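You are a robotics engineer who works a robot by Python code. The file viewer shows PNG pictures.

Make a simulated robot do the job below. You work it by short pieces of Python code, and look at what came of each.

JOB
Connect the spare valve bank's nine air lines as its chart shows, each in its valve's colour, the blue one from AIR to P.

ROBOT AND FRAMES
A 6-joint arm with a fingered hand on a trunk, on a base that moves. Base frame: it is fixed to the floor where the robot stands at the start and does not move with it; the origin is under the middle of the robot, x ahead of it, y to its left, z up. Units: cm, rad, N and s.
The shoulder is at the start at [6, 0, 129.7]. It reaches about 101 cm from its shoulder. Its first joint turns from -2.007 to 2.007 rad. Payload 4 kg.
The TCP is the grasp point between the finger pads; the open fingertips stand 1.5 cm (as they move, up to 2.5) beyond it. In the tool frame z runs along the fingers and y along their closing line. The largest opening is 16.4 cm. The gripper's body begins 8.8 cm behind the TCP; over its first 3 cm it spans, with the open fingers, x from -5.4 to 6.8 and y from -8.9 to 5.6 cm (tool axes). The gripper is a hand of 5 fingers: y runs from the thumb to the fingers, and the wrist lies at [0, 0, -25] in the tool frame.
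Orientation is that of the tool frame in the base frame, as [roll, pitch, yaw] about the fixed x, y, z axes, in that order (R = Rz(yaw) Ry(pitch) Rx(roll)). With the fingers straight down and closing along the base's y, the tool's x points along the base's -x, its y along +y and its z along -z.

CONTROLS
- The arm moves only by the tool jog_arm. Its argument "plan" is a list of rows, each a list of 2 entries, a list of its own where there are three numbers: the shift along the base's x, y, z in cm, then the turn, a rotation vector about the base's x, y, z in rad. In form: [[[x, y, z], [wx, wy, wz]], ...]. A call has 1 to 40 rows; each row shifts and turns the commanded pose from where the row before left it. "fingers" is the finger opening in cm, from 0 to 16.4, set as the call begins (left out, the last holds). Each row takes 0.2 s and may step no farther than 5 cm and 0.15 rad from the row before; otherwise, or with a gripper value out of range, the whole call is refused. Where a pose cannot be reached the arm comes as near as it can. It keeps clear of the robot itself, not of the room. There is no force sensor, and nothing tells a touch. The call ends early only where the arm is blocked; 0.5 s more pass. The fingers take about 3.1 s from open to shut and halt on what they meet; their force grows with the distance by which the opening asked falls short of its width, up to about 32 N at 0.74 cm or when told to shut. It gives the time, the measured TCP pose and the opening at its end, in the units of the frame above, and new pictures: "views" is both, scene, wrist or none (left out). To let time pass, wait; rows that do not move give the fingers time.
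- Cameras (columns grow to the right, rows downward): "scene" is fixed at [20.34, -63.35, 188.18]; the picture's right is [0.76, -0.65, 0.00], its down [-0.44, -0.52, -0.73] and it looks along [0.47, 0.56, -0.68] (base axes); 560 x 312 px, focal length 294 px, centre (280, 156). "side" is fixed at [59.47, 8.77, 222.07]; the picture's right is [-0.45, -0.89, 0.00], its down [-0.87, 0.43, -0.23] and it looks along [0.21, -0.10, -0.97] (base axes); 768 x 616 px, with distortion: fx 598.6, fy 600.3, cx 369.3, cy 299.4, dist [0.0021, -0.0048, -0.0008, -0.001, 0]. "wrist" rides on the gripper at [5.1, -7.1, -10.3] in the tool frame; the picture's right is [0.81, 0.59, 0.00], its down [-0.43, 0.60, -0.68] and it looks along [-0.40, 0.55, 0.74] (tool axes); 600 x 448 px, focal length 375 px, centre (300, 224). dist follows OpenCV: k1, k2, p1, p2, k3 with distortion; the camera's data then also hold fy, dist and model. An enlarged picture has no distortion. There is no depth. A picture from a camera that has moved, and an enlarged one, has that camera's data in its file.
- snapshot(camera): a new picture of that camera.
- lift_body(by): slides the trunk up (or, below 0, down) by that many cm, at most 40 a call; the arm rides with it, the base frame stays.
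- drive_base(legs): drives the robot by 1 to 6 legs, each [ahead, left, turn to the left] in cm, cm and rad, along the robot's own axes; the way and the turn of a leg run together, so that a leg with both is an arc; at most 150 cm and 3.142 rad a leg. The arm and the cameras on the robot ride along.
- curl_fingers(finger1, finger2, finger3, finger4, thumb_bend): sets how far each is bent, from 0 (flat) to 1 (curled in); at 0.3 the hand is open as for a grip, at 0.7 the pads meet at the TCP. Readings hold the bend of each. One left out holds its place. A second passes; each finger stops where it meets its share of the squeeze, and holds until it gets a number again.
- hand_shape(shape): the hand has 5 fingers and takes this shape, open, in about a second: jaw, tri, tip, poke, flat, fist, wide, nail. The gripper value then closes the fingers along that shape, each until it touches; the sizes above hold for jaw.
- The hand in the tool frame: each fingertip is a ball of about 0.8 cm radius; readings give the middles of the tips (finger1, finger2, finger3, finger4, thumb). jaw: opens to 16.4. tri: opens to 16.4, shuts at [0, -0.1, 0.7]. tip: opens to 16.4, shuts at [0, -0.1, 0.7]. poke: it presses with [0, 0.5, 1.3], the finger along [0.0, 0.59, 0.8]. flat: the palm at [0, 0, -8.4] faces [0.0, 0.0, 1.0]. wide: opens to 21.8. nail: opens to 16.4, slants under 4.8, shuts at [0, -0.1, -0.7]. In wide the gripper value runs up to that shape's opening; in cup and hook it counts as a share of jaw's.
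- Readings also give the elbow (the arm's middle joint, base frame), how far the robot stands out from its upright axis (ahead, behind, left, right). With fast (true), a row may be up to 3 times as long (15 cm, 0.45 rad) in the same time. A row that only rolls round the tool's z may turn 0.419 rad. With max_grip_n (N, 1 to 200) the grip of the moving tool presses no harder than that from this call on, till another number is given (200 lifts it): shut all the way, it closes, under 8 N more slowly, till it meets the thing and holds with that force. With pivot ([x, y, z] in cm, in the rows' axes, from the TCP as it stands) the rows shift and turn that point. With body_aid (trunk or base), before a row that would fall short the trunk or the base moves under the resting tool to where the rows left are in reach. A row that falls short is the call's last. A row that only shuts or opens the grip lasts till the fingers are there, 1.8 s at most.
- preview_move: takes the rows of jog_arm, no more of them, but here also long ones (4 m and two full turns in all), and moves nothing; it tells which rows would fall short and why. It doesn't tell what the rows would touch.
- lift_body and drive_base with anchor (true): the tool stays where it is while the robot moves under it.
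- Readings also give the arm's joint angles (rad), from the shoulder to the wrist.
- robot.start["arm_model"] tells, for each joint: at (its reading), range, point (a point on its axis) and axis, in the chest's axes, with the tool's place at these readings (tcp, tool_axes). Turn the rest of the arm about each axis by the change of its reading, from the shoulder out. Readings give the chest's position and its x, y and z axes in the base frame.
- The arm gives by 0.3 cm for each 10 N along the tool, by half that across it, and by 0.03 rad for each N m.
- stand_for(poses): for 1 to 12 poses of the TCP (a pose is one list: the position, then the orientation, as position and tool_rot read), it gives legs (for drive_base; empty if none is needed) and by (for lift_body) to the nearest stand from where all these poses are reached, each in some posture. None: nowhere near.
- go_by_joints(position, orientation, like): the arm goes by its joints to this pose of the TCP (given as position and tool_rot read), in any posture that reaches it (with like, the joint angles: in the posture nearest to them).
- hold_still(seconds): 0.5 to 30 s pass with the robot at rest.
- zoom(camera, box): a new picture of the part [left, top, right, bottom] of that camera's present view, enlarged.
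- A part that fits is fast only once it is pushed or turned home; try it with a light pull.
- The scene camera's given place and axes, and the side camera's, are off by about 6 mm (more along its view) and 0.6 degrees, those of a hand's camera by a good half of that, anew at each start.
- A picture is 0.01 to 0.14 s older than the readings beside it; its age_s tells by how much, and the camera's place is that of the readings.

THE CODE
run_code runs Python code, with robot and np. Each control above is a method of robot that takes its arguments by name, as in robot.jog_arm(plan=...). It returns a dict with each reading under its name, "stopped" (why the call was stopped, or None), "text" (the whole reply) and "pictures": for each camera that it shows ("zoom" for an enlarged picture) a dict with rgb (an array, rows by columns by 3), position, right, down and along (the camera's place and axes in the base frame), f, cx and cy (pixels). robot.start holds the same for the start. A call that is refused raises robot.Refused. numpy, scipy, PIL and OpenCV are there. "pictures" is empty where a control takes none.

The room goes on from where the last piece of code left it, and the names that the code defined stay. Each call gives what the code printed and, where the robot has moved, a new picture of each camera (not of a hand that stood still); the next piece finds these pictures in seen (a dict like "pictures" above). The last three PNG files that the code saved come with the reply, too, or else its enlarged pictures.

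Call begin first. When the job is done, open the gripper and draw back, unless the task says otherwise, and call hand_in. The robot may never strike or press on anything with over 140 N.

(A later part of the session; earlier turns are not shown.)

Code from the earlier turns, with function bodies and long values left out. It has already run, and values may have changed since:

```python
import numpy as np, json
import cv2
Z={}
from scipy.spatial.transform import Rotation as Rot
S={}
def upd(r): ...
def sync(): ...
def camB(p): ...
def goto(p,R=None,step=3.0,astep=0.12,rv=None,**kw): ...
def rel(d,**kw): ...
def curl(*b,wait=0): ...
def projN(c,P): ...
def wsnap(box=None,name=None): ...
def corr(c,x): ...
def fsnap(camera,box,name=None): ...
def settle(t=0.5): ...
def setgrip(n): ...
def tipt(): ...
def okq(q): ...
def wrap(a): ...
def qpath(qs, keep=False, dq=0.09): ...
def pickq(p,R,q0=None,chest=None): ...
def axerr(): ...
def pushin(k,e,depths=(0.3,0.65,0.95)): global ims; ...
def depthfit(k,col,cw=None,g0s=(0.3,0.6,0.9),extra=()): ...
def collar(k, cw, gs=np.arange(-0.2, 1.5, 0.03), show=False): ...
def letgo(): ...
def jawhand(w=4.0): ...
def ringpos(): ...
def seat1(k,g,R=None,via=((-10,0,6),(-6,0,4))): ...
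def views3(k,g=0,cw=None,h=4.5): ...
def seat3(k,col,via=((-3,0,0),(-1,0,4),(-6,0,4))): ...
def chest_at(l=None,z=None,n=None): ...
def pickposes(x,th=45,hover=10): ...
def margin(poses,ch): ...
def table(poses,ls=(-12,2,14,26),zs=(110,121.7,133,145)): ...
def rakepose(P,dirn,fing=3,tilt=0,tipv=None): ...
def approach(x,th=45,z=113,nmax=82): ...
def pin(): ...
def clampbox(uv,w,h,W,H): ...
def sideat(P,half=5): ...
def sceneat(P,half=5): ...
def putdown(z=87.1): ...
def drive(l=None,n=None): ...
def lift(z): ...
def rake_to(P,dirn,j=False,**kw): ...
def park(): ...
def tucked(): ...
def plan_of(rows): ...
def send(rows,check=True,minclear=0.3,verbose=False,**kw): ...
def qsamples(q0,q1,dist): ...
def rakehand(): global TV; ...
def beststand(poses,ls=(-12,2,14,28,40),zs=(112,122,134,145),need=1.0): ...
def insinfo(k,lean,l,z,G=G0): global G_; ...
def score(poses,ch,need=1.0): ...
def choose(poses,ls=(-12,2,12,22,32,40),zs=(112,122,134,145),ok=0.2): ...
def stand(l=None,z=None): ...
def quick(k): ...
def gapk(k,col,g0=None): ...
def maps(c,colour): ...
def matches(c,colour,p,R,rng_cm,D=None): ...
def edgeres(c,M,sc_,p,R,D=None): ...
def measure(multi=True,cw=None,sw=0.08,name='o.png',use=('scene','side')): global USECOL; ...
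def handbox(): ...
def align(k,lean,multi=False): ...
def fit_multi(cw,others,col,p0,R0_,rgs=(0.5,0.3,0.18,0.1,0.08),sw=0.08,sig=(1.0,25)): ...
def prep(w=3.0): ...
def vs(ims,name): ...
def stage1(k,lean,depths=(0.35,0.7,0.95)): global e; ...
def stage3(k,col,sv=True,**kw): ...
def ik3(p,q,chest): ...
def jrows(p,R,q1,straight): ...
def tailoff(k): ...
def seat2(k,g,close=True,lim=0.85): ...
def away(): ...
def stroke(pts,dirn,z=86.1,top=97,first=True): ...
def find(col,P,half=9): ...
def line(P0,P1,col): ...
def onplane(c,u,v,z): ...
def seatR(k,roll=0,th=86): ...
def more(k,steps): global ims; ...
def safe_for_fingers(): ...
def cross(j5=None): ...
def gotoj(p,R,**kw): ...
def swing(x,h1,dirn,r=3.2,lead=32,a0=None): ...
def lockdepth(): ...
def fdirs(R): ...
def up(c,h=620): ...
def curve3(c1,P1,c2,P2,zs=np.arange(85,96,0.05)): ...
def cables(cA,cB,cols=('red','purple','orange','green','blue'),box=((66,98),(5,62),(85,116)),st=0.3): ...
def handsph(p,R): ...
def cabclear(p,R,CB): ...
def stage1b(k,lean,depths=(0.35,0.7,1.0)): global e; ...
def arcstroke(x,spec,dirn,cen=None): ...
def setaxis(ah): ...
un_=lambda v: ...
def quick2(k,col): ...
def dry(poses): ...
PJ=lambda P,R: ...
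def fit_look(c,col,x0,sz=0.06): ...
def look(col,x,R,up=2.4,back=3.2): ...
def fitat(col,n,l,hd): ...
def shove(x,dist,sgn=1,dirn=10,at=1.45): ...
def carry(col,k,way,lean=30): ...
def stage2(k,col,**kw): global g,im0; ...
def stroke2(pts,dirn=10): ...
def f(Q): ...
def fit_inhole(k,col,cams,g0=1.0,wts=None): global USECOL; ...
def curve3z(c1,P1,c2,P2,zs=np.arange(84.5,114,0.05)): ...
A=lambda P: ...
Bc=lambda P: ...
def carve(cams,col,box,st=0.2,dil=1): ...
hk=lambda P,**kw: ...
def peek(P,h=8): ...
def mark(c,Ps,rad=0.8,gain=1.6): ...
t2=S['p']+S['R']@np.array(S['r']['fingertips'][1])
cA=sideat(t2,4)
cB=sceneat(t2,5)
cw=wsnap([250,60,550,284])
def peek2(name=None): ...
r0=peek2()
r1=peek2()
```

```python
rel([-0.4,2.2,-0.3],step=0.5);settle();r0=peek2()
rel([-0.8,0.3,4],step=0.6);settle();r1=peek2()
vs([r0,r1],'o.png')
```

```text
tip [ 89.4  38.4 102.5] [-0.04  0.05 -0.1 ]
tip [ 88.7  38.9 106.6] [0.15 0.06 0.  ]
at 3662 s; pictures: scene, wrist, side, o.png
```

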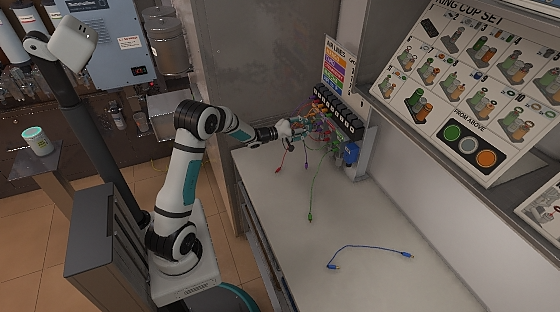

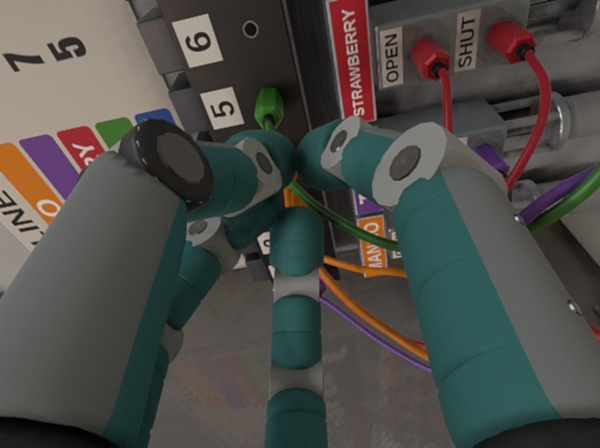

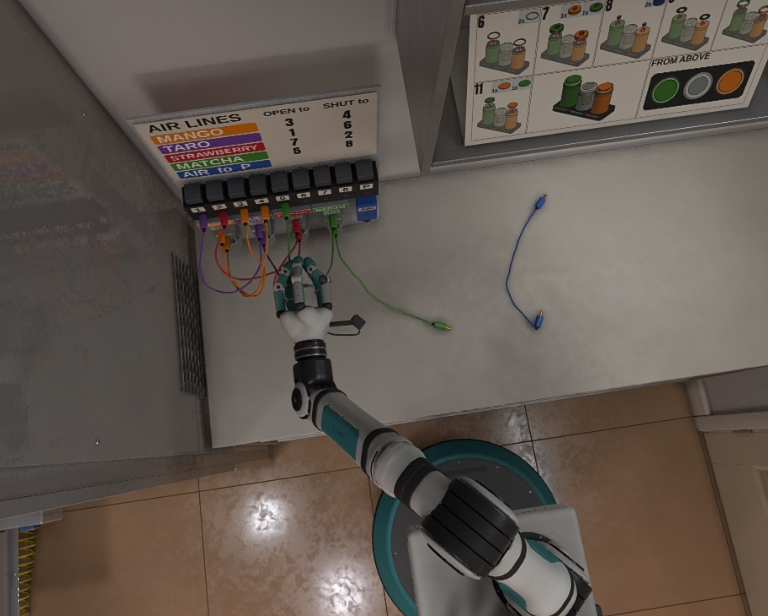

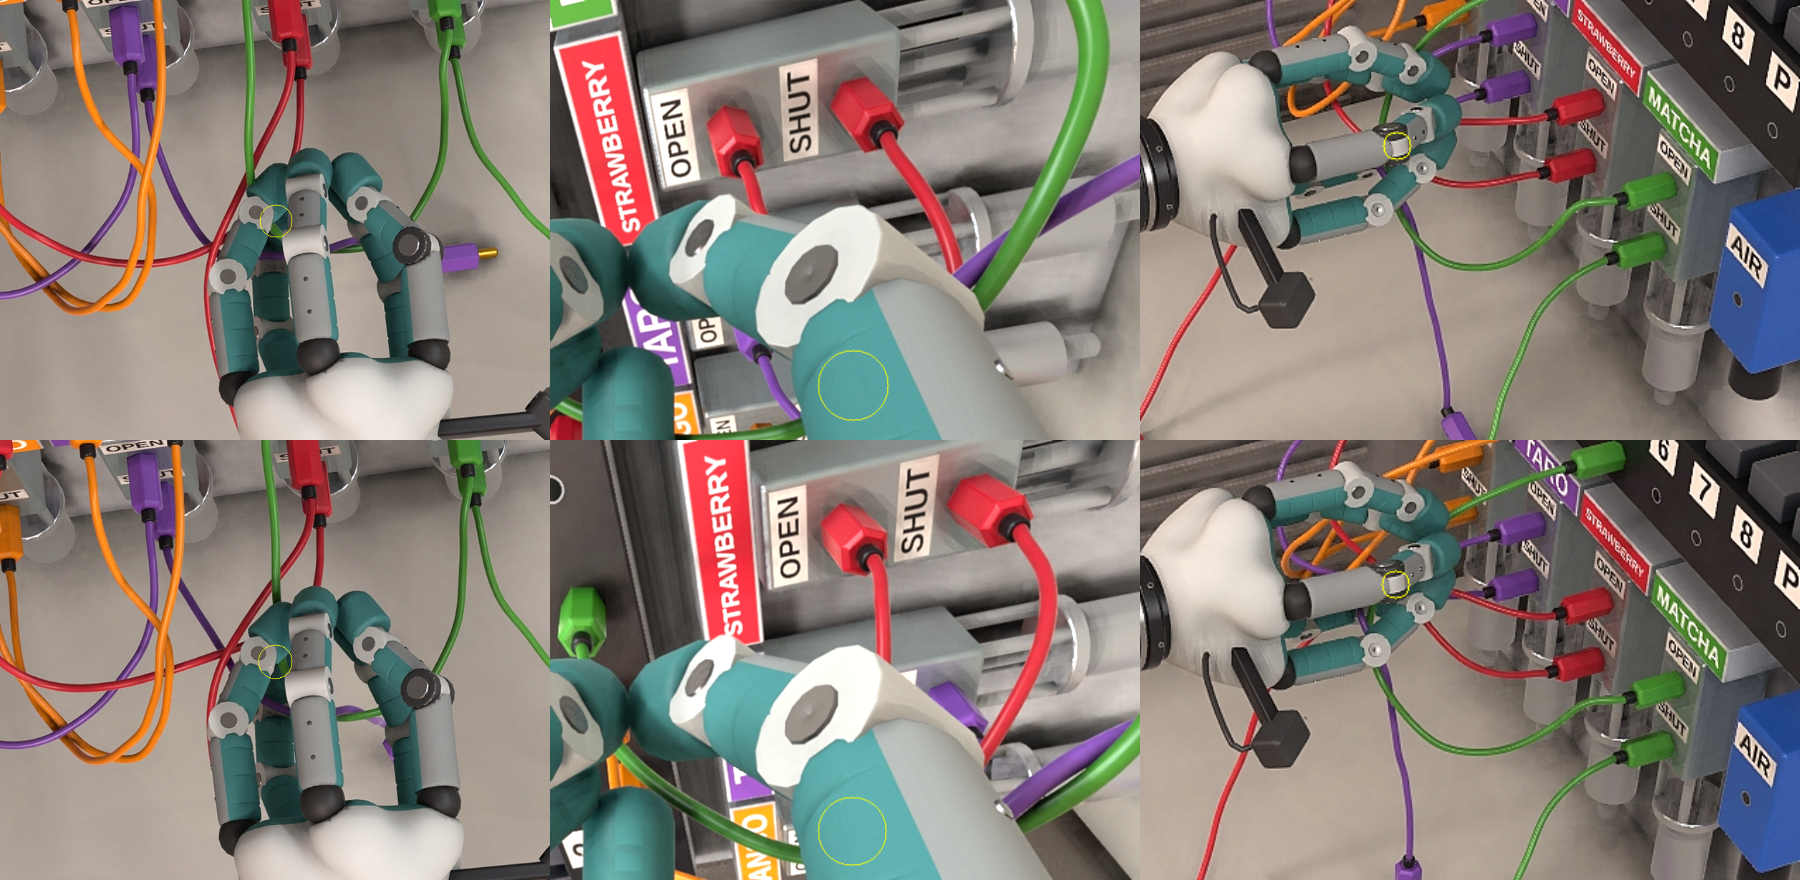

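```python
def peek3():
    t2=S['p']+S['R']@np.array(S['r']['fingertips'][1]);print('tip',t2.round(1),(S['p']-S['cp']).round(2))
    cA=sideat(t2,7);cB=sceneat(np.array([89,34,103.]),15);cw=wsnap()
    return np.hstack([cv2.resize(mark(cA,[t2]),(550,440)),cv2.resize(mark(cw,[t2],gain=2.0),(590,440)),cv2.resize(mark(cB,[t2]),(790,440))[:,130:790]])
rel([-0.8,0.5,4],step=0.6);settle();r0=peek3()
rel([-0.8,0,3],step=0.6);settle();r1=peek3()
vs([r0,r1],'o.png')
```

```text
tip [ 88.   39.4 109.7] [ 0.13  0.02 -0.24]
tip [ 87.4  39.7 111.6] [ 0.31  0.07 -0.57]
at 3668 s; pictures: scene, wrist, side, o.png
```

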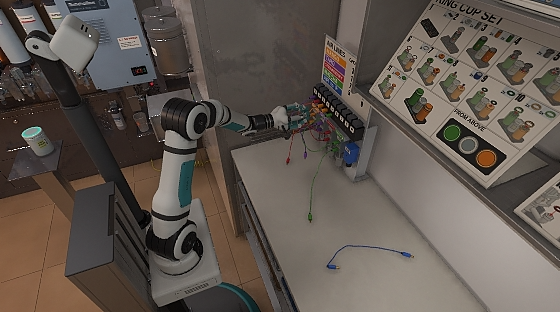

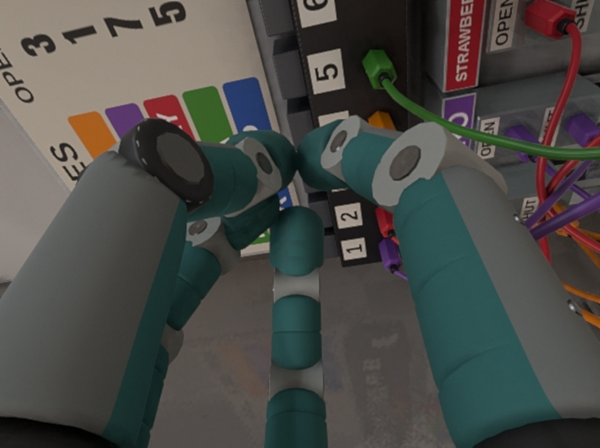

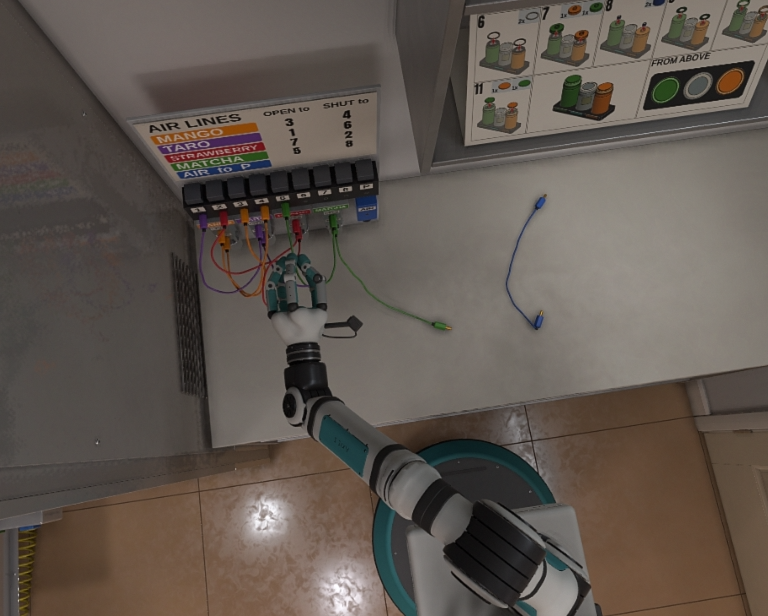

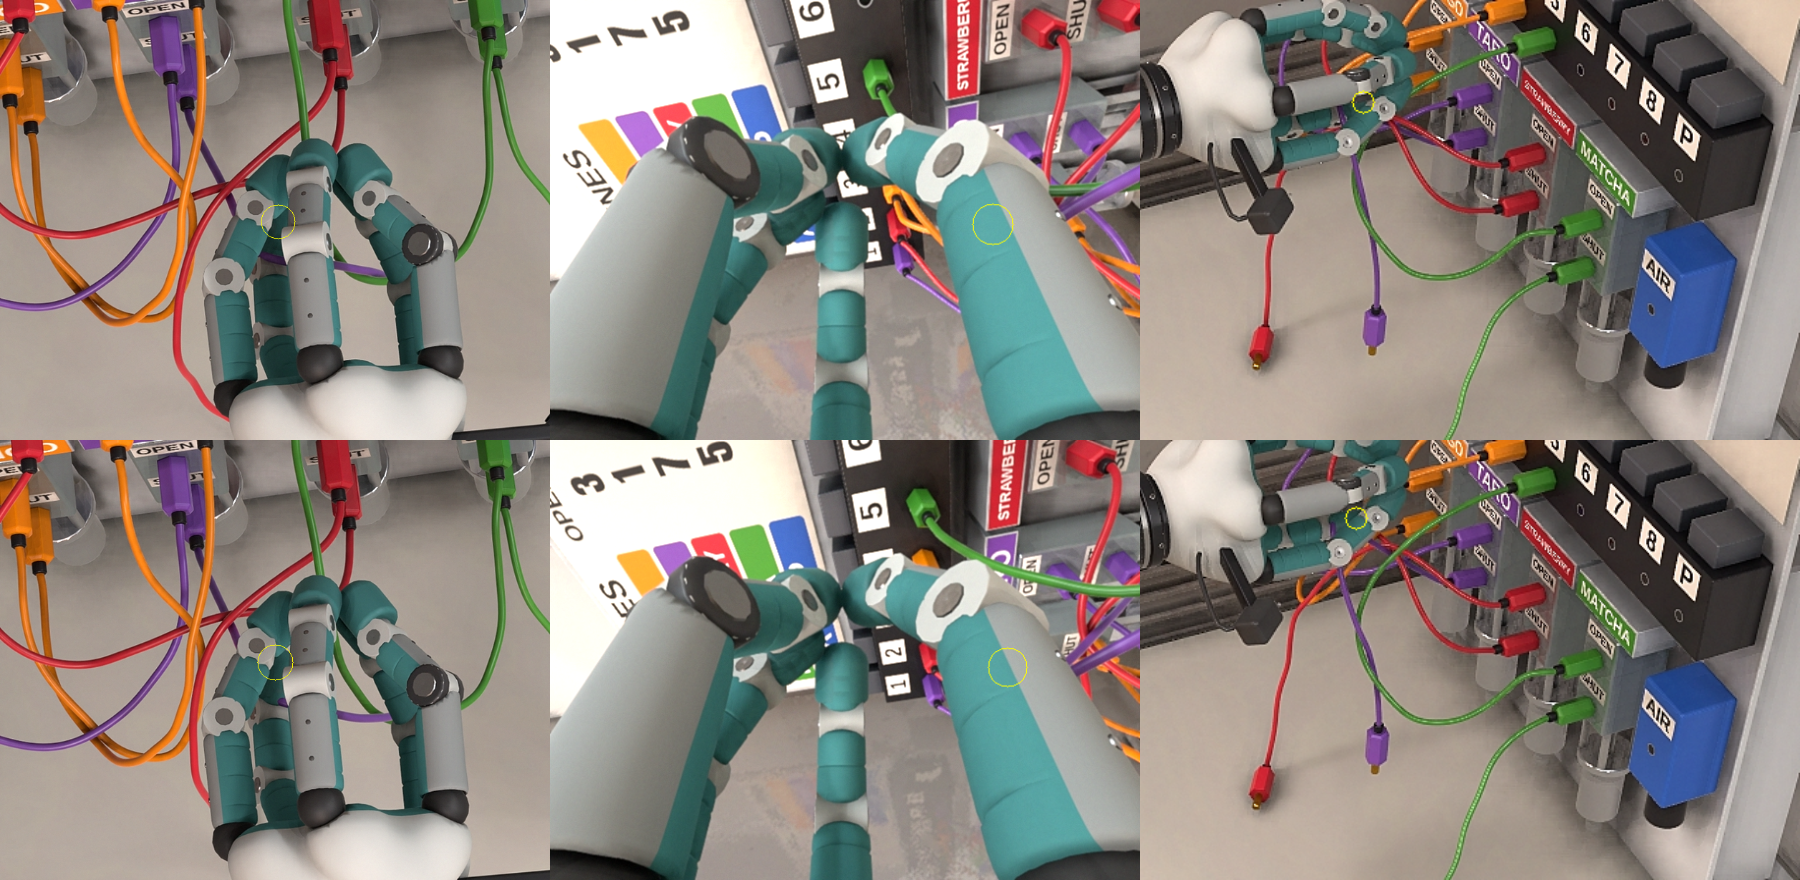

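```python
import inspect
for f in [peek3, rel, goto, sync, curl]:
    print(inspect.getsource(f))
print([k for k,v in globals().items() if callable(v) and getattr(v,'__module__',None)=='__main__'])
vs([peek3()],'o.png')
```

```text
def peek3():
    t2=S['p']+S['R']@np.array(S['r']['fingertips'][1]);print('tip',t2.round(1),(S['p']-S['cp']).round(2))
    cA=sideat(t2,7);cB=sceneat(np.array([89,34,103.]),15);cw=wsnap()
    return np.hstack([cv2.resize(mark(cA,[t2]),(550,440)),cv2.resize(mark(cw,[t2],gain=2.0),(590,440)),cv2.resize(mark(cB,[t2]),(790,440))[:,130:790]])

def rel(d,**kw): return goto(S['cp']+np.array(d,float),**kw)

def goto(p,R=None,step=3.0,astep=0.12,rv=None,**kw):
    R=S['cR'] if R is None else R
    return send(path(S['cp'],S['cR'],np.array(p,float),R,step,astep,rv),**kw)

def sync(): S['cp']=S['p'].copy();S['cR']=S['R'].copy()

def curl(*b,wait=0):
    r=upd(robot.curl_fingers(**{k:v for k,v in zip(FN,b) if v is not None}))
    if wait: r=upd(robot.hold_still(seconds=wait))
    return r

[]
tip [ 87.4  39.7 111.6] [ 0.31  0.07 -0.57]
at 3671 s; pictures: o.png
```

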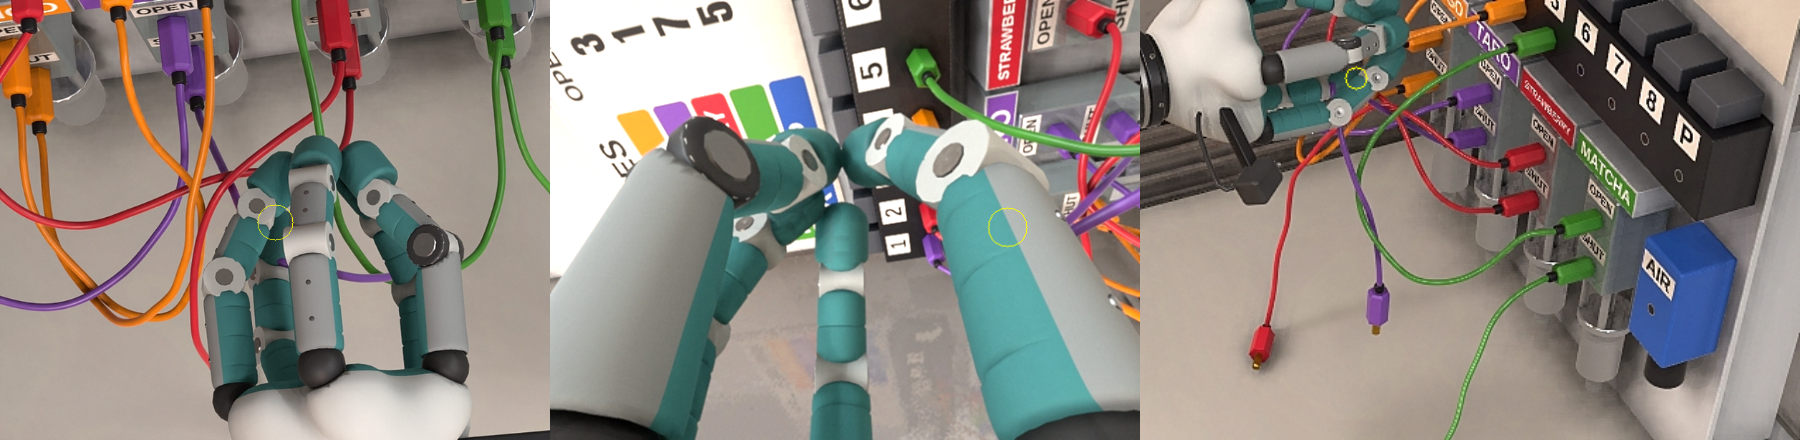

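```python
cA=sideat(np.array([88,38,106.]),13);cB=sceneat(np.array([89,39,107.]),9)
print(cA['rgb'].shape,cB['rgb'].shape)
print(S['r']['fingertips'],S['p'],S['cp'])
vs([np.hstack([cv2.resize(cA['rgb'],(748,600)),cv2.resize(cB['rgb'],(1052,600))])],'o.png')
```

```text
(614, 768, 3) (312, 560, 3)
[[1.44, -0.43, 0.7], [4.24, 5.26, 0.72], [-0.78, 1.16, 0.72], [-1.23, -0.46, 0.71], [0.05, -1.47, 0.73]] [ 86.791  36.654 117.65 ] [ 86.479  36.583 118.219]
at 3675 s; pictures: o.png
```

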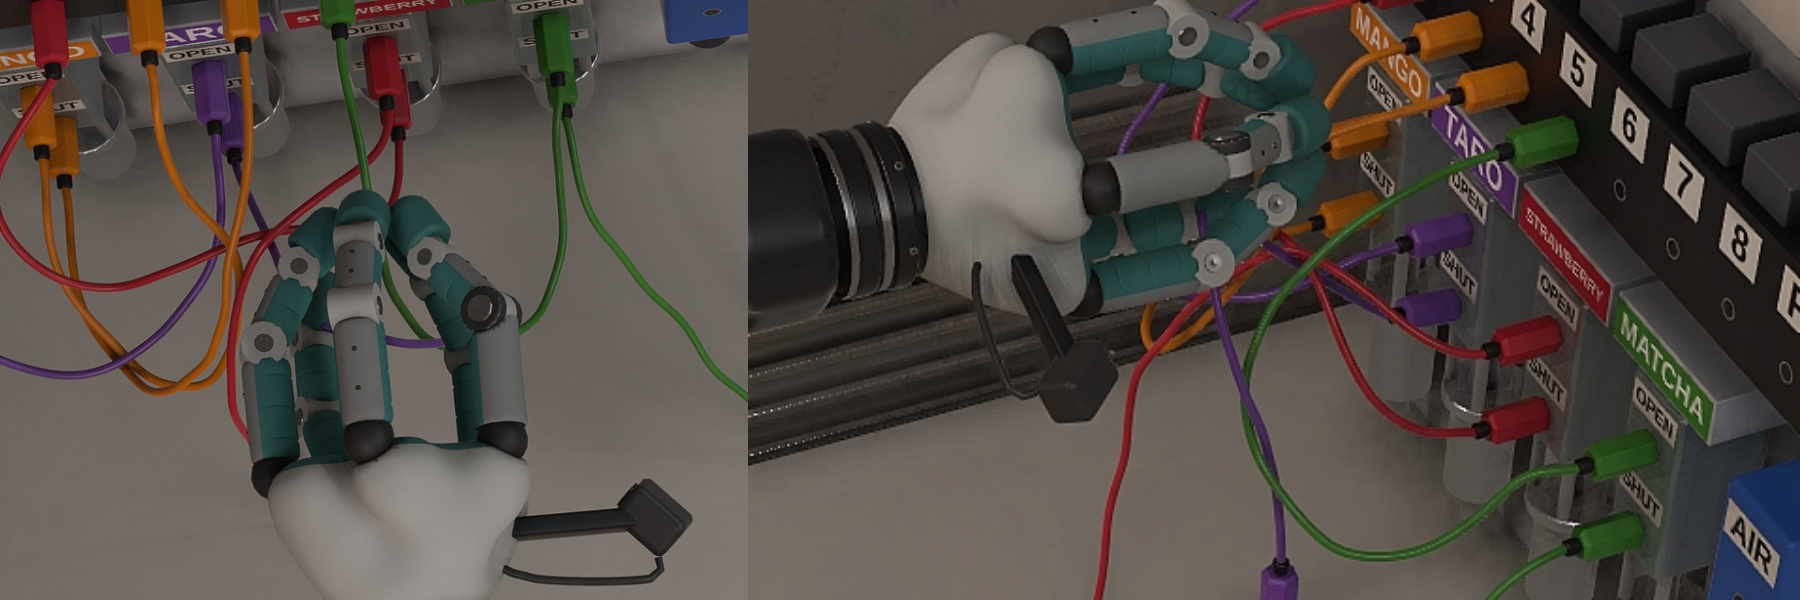

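```python
rel([0.5,0,-2.0],step=0.7)
t2=S['p']+S['R']@np.array(S['r']['fingertips'][1]);print(t2.round(1),(S['p']-S['cp']).round(2),S['r']['fingertips'],[ (k,S['r'][k]) for k in S['r'] if 'bend' in k])
cA=sideat(np.array([86,38,109.]),7);cB=sceneat(np.array([87,39,108.]),6)
vs([np.hstack([cv2.resize(mark(cA,[t2]),(748,600)),cv2.resize(mark(cB,[t2]),(1052,600))])],'o.png')
```

```text
[ 87.5  39.5 111.1] [-0.06  0.13 -0.01] [[1.44, -0.43, 0.7], [3.52, 4.56, 0.73], [-0.78, 1.16, 0.72], [-1.23, -0.46, 0.71], [0.05, -1.47, 0.73]] [('bend', [0.66, 0.46, 0.67, 0.67, 0.67])]
at 3679 s; pictures: scene, wrist, side, o.png
```

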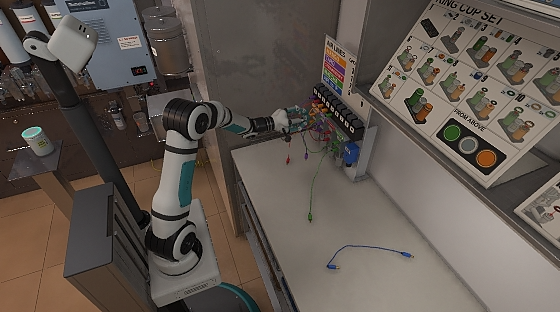

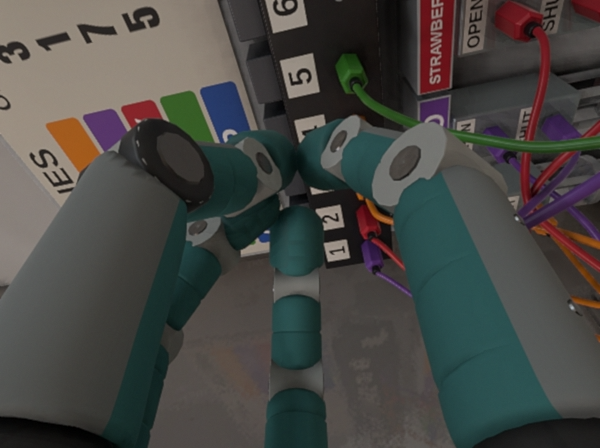

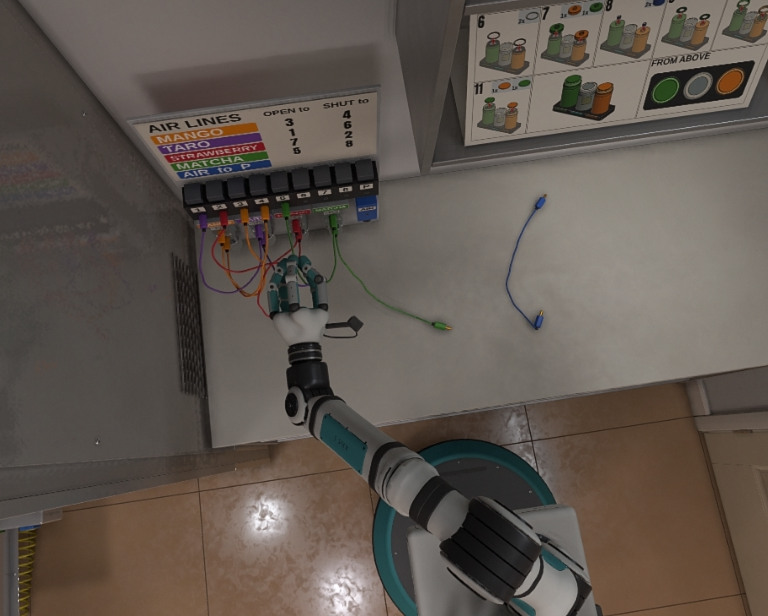

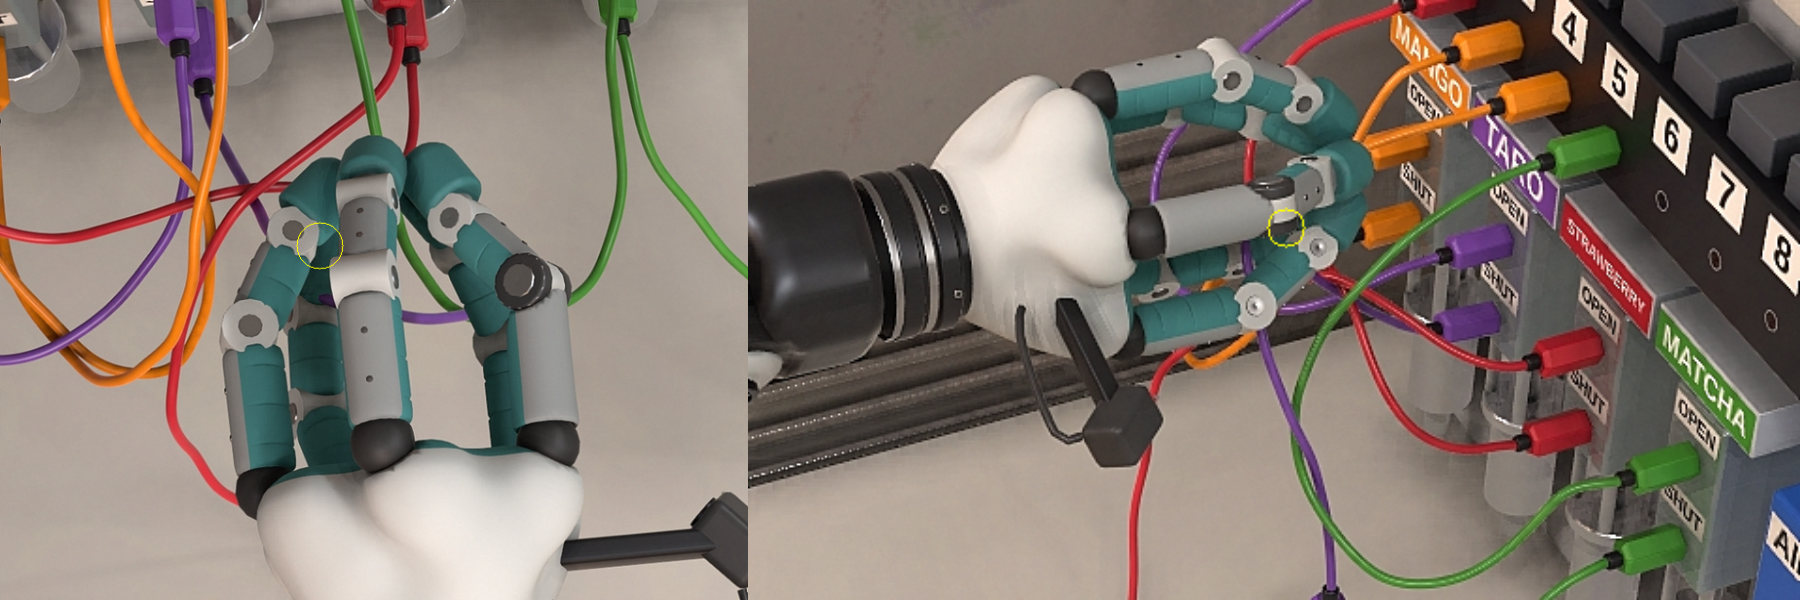

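```python
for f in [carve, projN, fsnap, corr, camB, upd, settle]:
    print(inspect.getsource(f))
cA=sideat(np.array([86,34,97.]),12);cB=sceneat(np.array([87,34,97.]),13)
Z['a']=cA;Z['b']=cB
vs([np.hstack([up(cA,614),up(cB,614)[:,100:1100]])],'o.png')
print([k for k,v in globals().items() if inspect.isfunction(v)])
```

```text
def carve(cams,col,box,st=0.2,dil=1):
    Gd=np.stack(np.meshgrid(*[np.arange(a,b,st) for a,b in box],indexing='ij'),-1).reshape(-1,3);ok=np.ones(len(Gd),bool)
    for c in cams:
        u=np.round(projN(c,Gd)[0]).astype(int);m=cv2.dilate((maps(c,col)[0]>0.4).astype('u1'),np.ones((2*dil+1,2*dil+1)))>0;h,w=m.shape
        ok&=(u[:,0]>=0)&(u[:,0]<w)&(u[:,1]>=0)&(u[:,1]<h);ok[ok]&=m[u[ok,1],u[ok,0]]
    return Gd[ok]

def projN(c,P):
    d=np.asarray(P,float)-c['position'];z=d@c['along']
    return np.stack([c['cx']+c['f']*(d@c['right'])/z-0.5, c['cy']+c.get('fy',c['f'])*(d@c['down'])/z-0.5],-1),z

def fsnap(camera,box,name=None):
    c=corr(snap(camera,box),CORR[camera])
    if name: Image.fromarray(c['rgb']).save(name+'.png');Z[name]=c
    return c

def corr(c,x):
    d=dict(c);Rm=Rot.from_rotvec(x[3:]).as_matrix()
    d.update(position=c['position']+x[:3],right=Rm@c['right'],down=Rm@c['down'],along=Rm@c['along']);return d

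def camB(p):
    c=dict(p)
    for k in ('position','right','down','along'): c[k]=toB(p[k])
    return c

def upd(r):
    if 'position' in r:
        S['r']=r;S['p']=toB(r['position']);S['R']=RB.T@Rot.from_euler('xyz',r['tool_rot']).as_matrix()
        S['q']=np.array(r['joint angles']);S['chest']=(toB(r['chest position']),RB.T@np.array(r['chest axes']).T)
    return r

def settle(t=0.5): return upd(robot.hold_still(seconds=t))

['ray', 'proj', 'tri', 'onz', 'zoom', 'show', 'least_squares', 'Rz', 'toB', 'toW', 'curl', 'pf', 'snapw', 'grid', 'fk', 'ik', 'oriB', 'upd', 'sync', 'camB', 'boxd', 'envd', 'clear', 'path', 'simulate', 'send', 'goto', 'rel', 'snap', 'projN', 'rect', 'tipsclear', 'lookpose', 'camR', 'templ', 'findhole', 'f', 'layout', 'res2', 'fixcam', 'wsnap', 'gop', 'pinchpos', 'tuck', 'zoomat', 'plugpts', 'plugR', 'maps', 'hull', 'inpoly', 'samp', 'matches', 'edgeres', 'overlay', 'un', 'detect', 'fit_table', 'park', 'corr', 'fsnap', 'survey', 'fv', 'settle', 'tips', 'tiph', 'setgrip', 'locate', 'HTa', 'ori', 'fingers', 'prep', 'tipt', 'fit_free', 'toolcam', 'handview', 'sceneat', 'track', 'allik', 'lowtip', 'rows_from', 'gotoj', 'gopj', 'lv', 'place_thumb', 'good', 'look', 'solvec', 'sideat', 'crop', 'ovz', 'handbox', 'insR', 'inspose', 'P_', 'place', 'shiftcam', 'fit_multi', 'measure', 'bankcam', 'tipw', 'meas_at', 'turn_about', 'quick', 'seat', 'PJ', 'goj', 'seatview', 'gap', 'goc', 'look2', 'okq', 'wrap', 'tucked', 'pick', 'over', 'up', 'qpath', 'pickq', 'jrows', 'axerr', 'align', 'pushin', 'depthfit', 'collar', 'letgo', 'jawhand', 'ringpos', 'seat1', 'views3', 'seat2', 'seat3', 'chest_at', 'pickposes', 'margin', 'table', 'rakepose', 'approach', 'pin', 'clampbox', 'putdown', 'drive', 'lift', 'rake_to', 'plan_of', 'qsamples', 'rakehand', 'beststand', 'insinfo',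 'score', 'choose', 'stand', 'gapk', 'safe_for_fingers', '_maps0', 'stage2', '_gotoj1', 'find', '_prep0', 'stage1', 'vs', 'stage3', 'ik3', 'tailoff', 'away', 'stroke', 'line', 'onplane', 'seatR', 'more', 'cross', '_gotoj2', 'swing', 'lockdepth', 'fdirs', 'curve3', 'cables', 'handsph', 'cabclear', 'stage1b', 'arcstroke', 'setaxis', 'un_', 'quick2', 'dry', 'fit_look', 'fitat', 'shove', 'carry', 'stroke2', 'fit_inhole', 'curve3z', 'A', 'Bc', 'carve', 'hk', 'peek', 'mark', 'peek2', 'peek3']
at 3679 s; pictures: o.png
```

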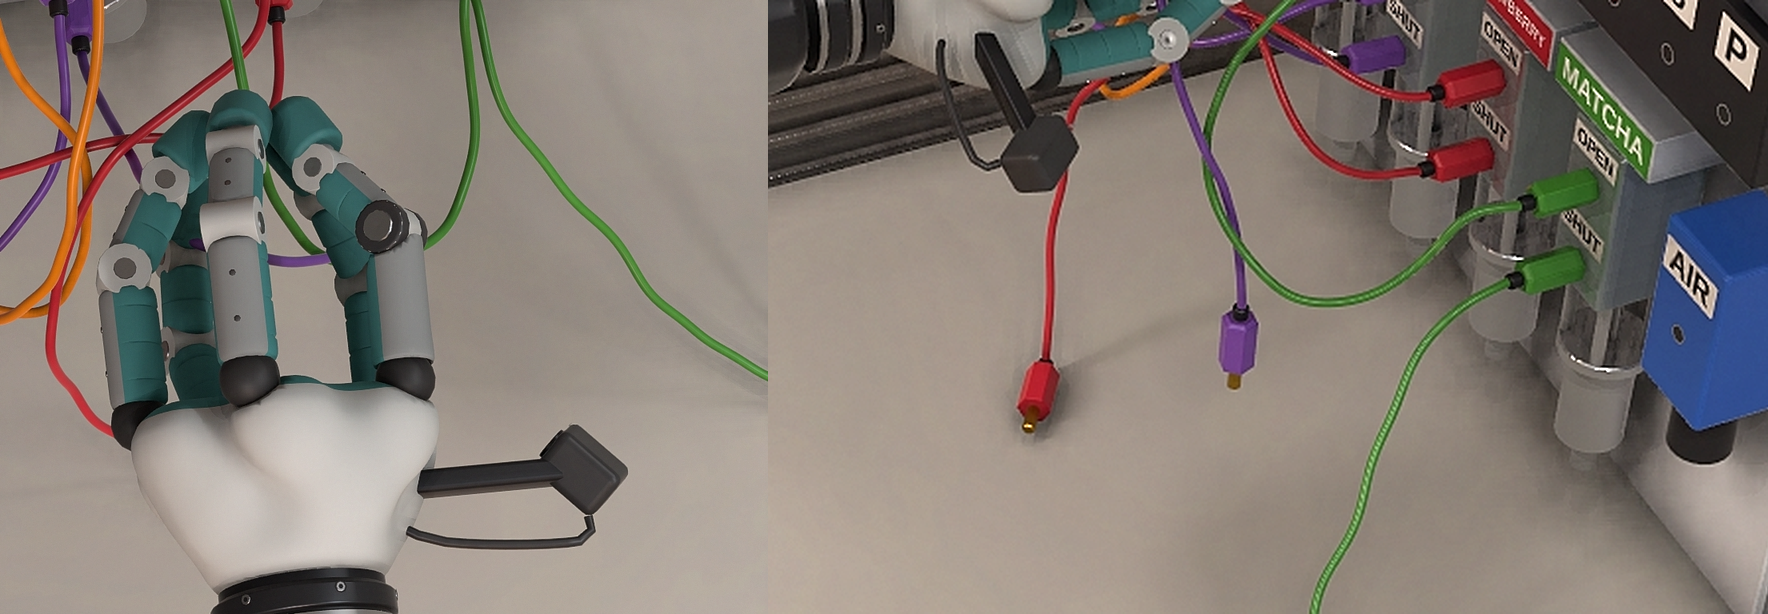

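```python
for col in ['purple','green']:
    G=carve([Z['a'],Z['b']],col,[(80,96),(24,42),(86,113)],st=0.25)
    print(col)
    for z in np.arange(86,113,1.5):
        g=G[(G[:,2]>=z)&(G[:,2]<z+1.5)]
        if len(g):
            # cluster along l
            g=g[np.argsort(g[:,1])];cut=np.where(np.diff(g[:,1])>1.0)[0]+1
            print('  ',z,[ (x.mean(0).round(1).tolist(),len(x)) for x in np.split(g,cut)])
c=Z['b'];s=614/312
def rayat(c,u,v,n):
    d=c['along']+c['right']*(u+.5-c['cx'])/c['f']+c['down']*(v+.5-c['cy'])/c['f'];t=(n-c['position'][0])/d[0];return c['position']+t*d
for nm,(u,v) in dict(collar=(1242,312),tip=(1234,388),gbottom=(1330,302),cross=(1238,255),top=(1177,65)).items():
    print(nm,[rayat(c,(u-768+100)/s,v/s,n).round(1).tolist() for n in (84,85.5,87,88.5)])
```

```text
purple
   86.0 [([91.2, 39.2, 87.2], 1)]
   87.5 [([91.0, 38.7, 88.3], 34), ([92.0, 41.8, 88.8], 1)]
   89.0 [([90.6, 38.2, 89.7], 84), ([91.9, 41.8, 89.5], 8)]
   90.5 [([90.1, 37.7, 91.1], 104), ([91.6, 41.6, 91.0], 4)]
   92.0 [([89.7, 37.4, 92.5], 77)]
   93.5 [([89.3, 36.8, 94.0], 44)]
   95.0 [([88.9, 36.5, 95.6], 19)]
   96.5 [([88.6, 36.1, 96.8], 6)]
   98.0 [([89.4, 40.9, 98.9], 6)]
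   99.5 [([88.9, 40.7, 100.2], 17)]
   101.0 [([88.4, 40.5, 101.7], 24)]
   102.5 [([86.9, 36.8, 103.4], 14), ([88.0, 40.4, 103.1], 20)]
   104.0 [([86.4, 36.4, 104.7], 60), ([87.5, 40.2, 104.6], 19)]
   105.5 [([86.0, 36.5, 106.1], 82), ([87.2, 40.1, 105.7], 6), ([90.2, 41.8, 106.4], 2)]
   107.0 [([85.5, 36.3, 107.6], 80)]
   108.5 [([85.1, 36.0, 108.9], 42), ([86.1, 39.7, 109.5], 6)]
   110.0 [([84.8, 35.1, 110.0], 2)]
   111.5 [([84.3, 36.3, 112.3], 20)]
green
   86.0 [([93.1, 31.0, 86.6], 27)]
   87.5 [([93.1, 30.7, 88.1], 22)]
   89.0 [([87.6, 24.0, 90.1], 5), ([93.1, 30.4, 89.6], 27)]
   90.5 [([88.3, 24.4, 91.3], 61), ([93.3, 30.1, 91.1], 27), ([93.6, 38.5, 91.4], 23)]
   92.0 [([89.4, 25.2, 92.6], 86), ([93.5, 29.9, 92.6], 25), ([92.5, 38.2, 92.6], 41)]
   93.5 [([90.4, 26.2, 94.2], 82), ([93.7, 29.7, 94.2], 23), ([91.2, 37.8, 94.1], 31)]
   95.0 [([91.8, 27.3, 95.6], 69), ([94.1, 29.6, 95.7], 42), ([90.2, 37.3, 95.6], 28)]
   96.5 [([93.8, 28.8, 97.1], 110), ([89.3, 37.0, 97.1], 30)]
   98.0 [([93.9, 29.0, 98.6], 60), ([88.5, 36.6, 98.5], 26)]
   99.5 [([89.9, 30.4, 100.0], 142), ([88.0, 36.4, 99.9], 12)]
   101.0 [([92.6, 28.7, 101.9], 132), ([87.2, 31.8, 101.3], 11), ([87.4, 36.2, 101.8], 2)]
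   102.5 [([92.6, 28.3, 103.0], 163), ([87.0, 36.0, 103.0], 1)]
   104.0 [([86.5, 25.7, 104.6], 34), ([94.9, 28.7, 104.1], 12), ([86.8, 36.2, 105.1], 11)]
   105.5 [([85.0, 24.9, 106.1], 30), ([87.0, 36.3, 106.1], 46)]
   107.0 [([83.7, 24.5, 107.6], 25), ([87.9, 36.8, 107.6], 50)]
   108.5 [([82.7, 24.3, 109.1], 23), ([88.2, 36.9, 108.6], 9)]
   110.0 [([81.9, 24.1, 110.6], 17), ([84.5, 31.4, 111.0], 6)]
   111.5 [([81.2, 24.0, 112.0], 10), ([84.5, 31.0, 112.1], 21)]
collar [[84.0, 27.1, 103.8], [85.5, 29.8, 101.0], [87.0, 32.4, 98.2], [88.5, 35.1, 95.4]]
tip [[84.0, 27.2, 99.5], [85.5, 29.9, 96.6], [87.0, 32.6, 93.6], [88.5, 35.3, 90.7]]
gbottom [[84.0, 20.5, 109.8], [85.5, 23.0, 107.2], [87.0, 25.5, 104.6], [88.5, 28.0, 102.0]]
cross [[84.0, 27.8, 106.2], [85.5, 30.5, 103.5], [87.0, 33.2, 100.8], [88.5, 35.9, 98.0]]
top [[84.0, 33.9, 111.1], [85.5, 36.9, 108.5], [87.0, 39.8, 106.0], [88.5, 42.7, 103.4]]
at 3679 s; pictures: none, as the robot has not moved
```

```python
ANC=np.array([97.4,44.7,99.36])
def f2tip(): return S['p']+S['R']@np.array(S['r']['fingertips'][1])
def st():
    t=f2tip();c=t-np.array([2,0,0]);print('tip',t.round(1),'dist',round(np.linalg.norm(c-ANC),2),'dev',(S['p']-S['cp']).round(2),'bend',S['r']['bend'][1],np.array(S['r']['fingertips'][1]))
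def pk(name='o.png',ctr=None):
    t2=f2tip();cA=sideat(t2-[1,0,3],10);cB=sceneat(np.array([87,34,101.]) if ctr is None else np.array(ctr,float),13);Z['a']=cA;Z['b']=cB
    vs([np.hstack([cv2.resize(mark(cA,[t2]),(750,600)),cv2.resize(mark(cB,[t2]),(1077,600))[:,20:1060]])],name)
st()
for d in [(-0.4,-1.5,-1.9),(-0.4,-1.5,-1.7),(-0.3,-1.3,-1.8)]:
    rel(d,step=0.8);st()
pk()
```

```text
tip [ 87.5  39.5 111.1] dist 17.54 dev [-0.06  0.13 -0.01] bend 0.46 [3.52 4.56 0.73]
tip [ 87.   37.9 109.3] dist 17.27 dev [-0.06  0.05 -0.07] bend 0.47 [3.35 4.52 0.69]
tip [ 86.8  36.8 107.9] dist 17.15 dev [0.11 0.27 0.09] bend 0.47 [3.17 4.58 0.71]
tip [ 86.4  35.3 106. ] dist 17.34 dev [-0.01  0.11 -0.06] bend 0.47 [3.17 4.58 0.71]
at 3683 s; pictures: scene, wrist, side, o.png
```

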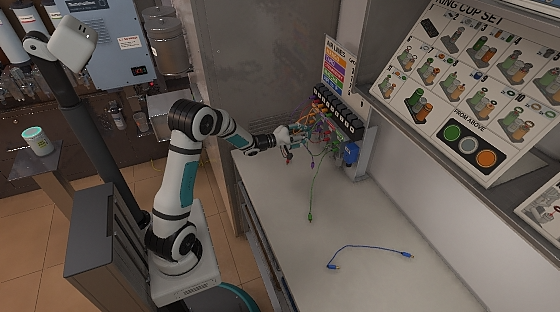

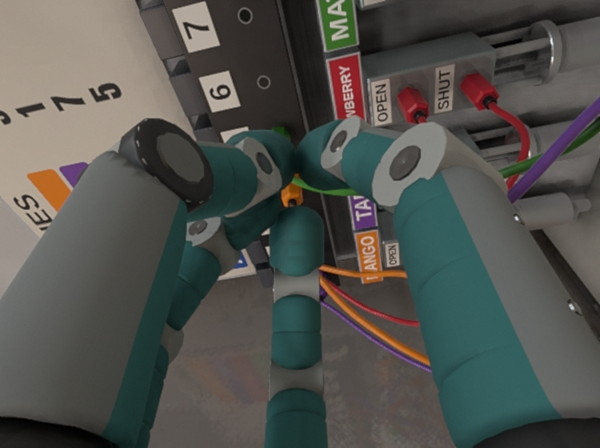

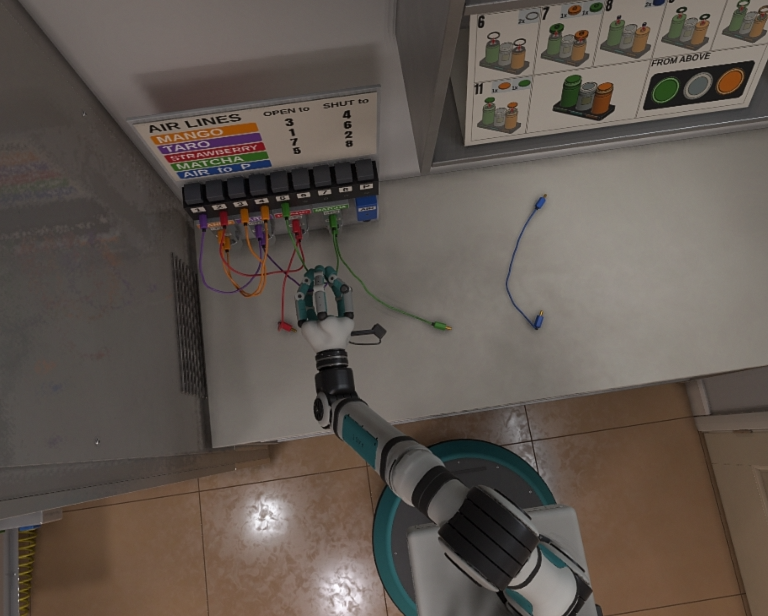

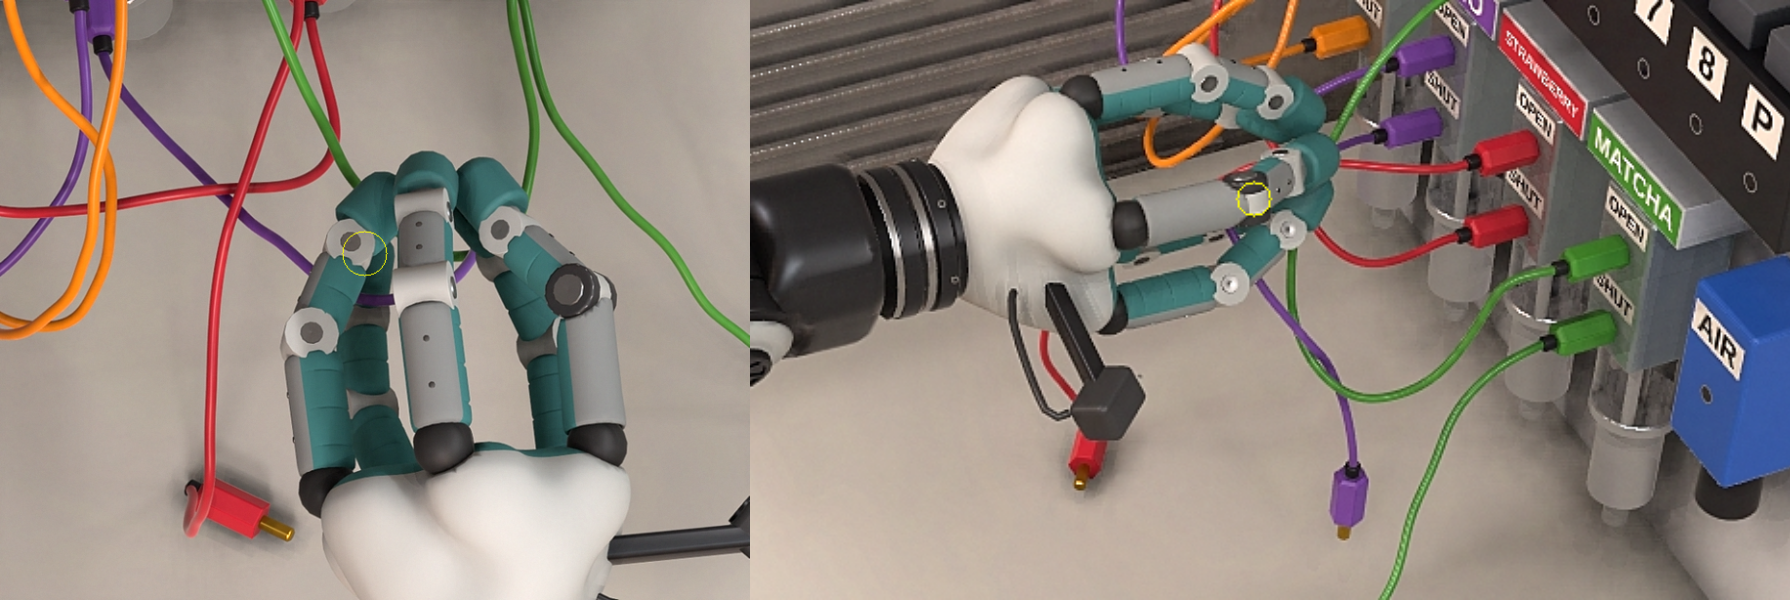

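```python
rel((0,-1.0,-1.8),step=0.8);st()
for i in range(3):
    rel((0,-1.0,0),step=0.5);st()
    ft=np.array(S['r']['fingertips'][1])
    if np.linalg.norm(ft[:2]-[3.17,4.58])>0.5 or np.linalg.norm(S['p']-S['cp'])>0.45: print('tension');break
pk()
```

```text
tip [ 86.4  34.  104.2] dist 17.52 dev [ 0.01  0.01 -0.08] bend 0.47 [3.22 4.4  0.65]
tip [ 86.6  33.2 104.1] dist 17.86 dev [ 0.1   0.01 -0.24] bend 0.47 [3.13 4.55 0.74]
tip [ 86.5  32.4 104.1] dist 18.42 dev [ 0.11  0.15 -0.12] bend 0.47 [3.19 4.64 0.69]
tip [ 86.3  31.3 104.2] dist 19.32 dev [-0.19  0.14 -0.12] bend 0.47 [3.11 4.55 0.76]
at 3687 s; pictures: scene, wrist, side, o.png
```

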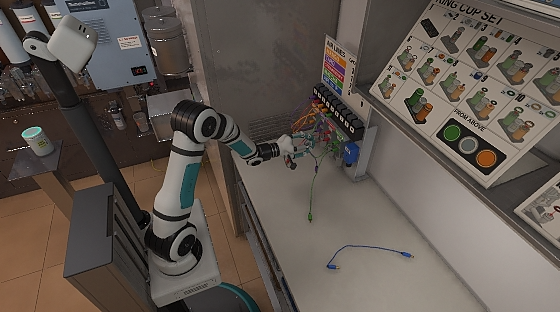

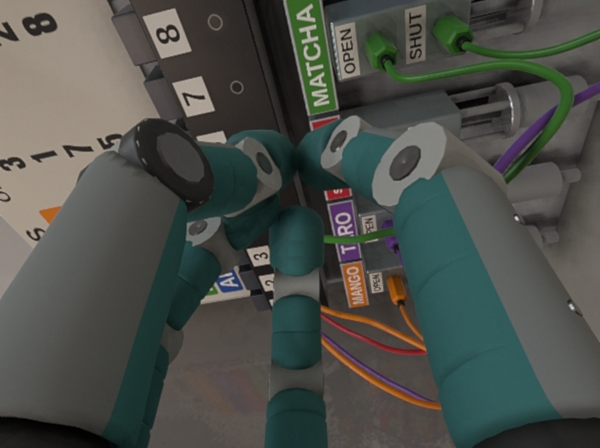

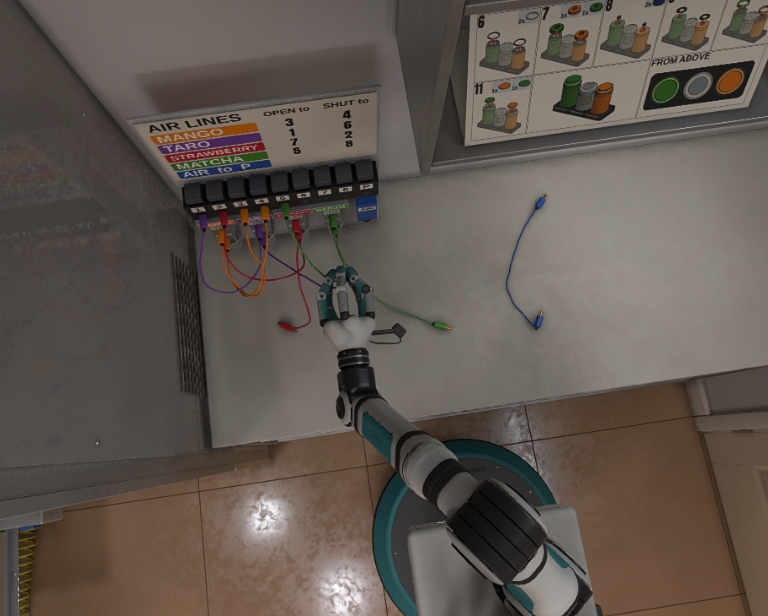

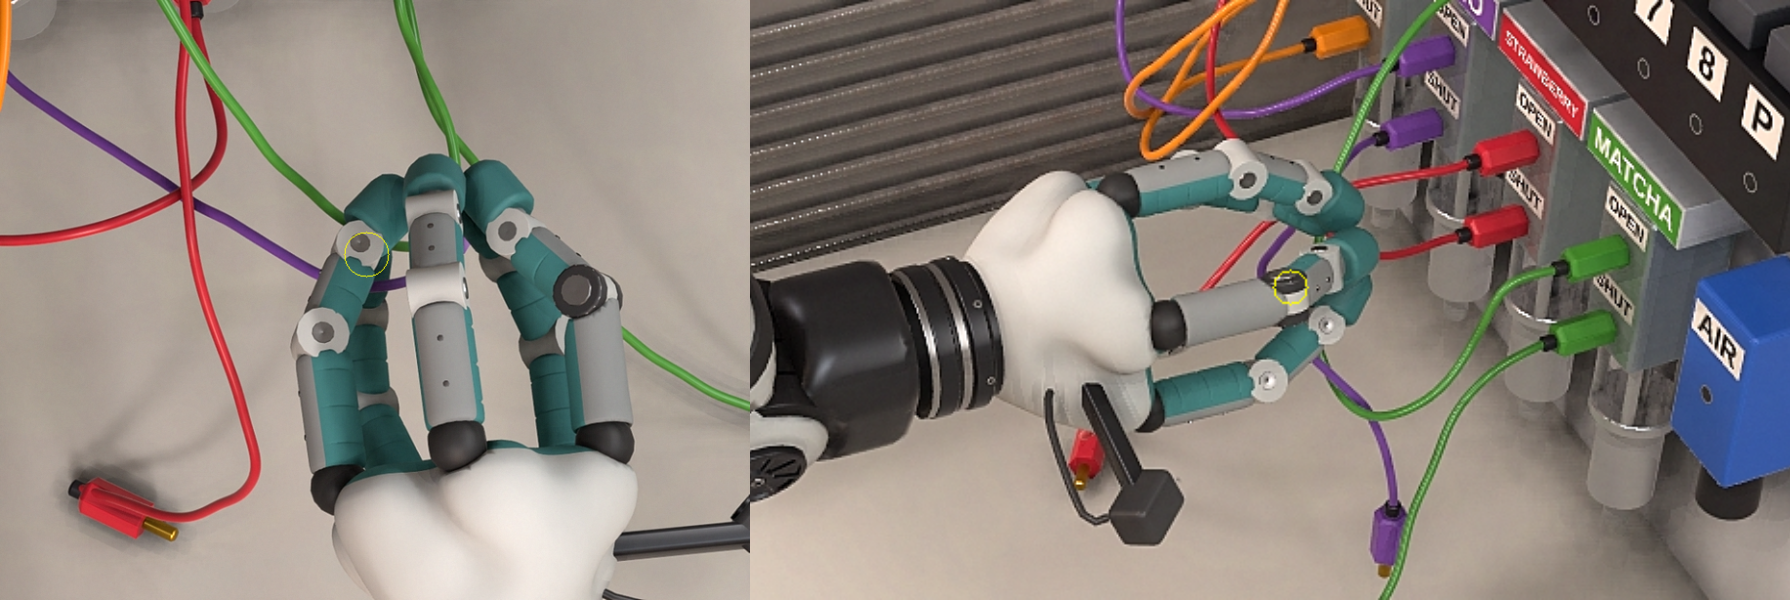

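```python
def about(P,rv,d=(0,0,0),**kw):
    Rm=Rot.from_rotvec(rv).as_matrix();P=np.array(P,float)
    return goto(P+np.array(d,float)+Rm@(S['cp']-P),Rm@S['cR'],**kw)
def tens():
    ft=np.array(S['r']['fingertips'][1]);return np.linalg.norm(ft[:2]-[3.17,4.58])>0.55 or np.linalg.norm(S['p']-S['cp'])>0.5
about(f2tip()-[1.3,0,0],[0,0,-0.25],step=0.6,astep=0.05);st()
for i in range(3):
    rel((0,-1.0,0),step=0.5);st()
    if tens(): print('tension');break
pk()
```

```text
tip [ 86.4  31.2 104.2] dist 19.38 dev [-0.01  0.33 -0.15] bend 0.47 [3.11 4.55 0.76]
tip [ 86.4  30.3 104.1] dist 19.96 dev [ 0.05  0.3  -0.16] bend 0.46 [3.14 4.69 0.71]
tip [ 86.5  29.6 104.1] dist 20.42 dev [ 0.08  0.39 -0.16] bend 0.46 [3.07 4.9  0.68]
tip [ 86.6  28.7 104. ] dist 21.02 dev [ 0.1   0.21 -0.04] bend 0.45 [3.12 5.22 0.69]
tension
at 3692 s; pictures: scene, wrist, side, o.png
```

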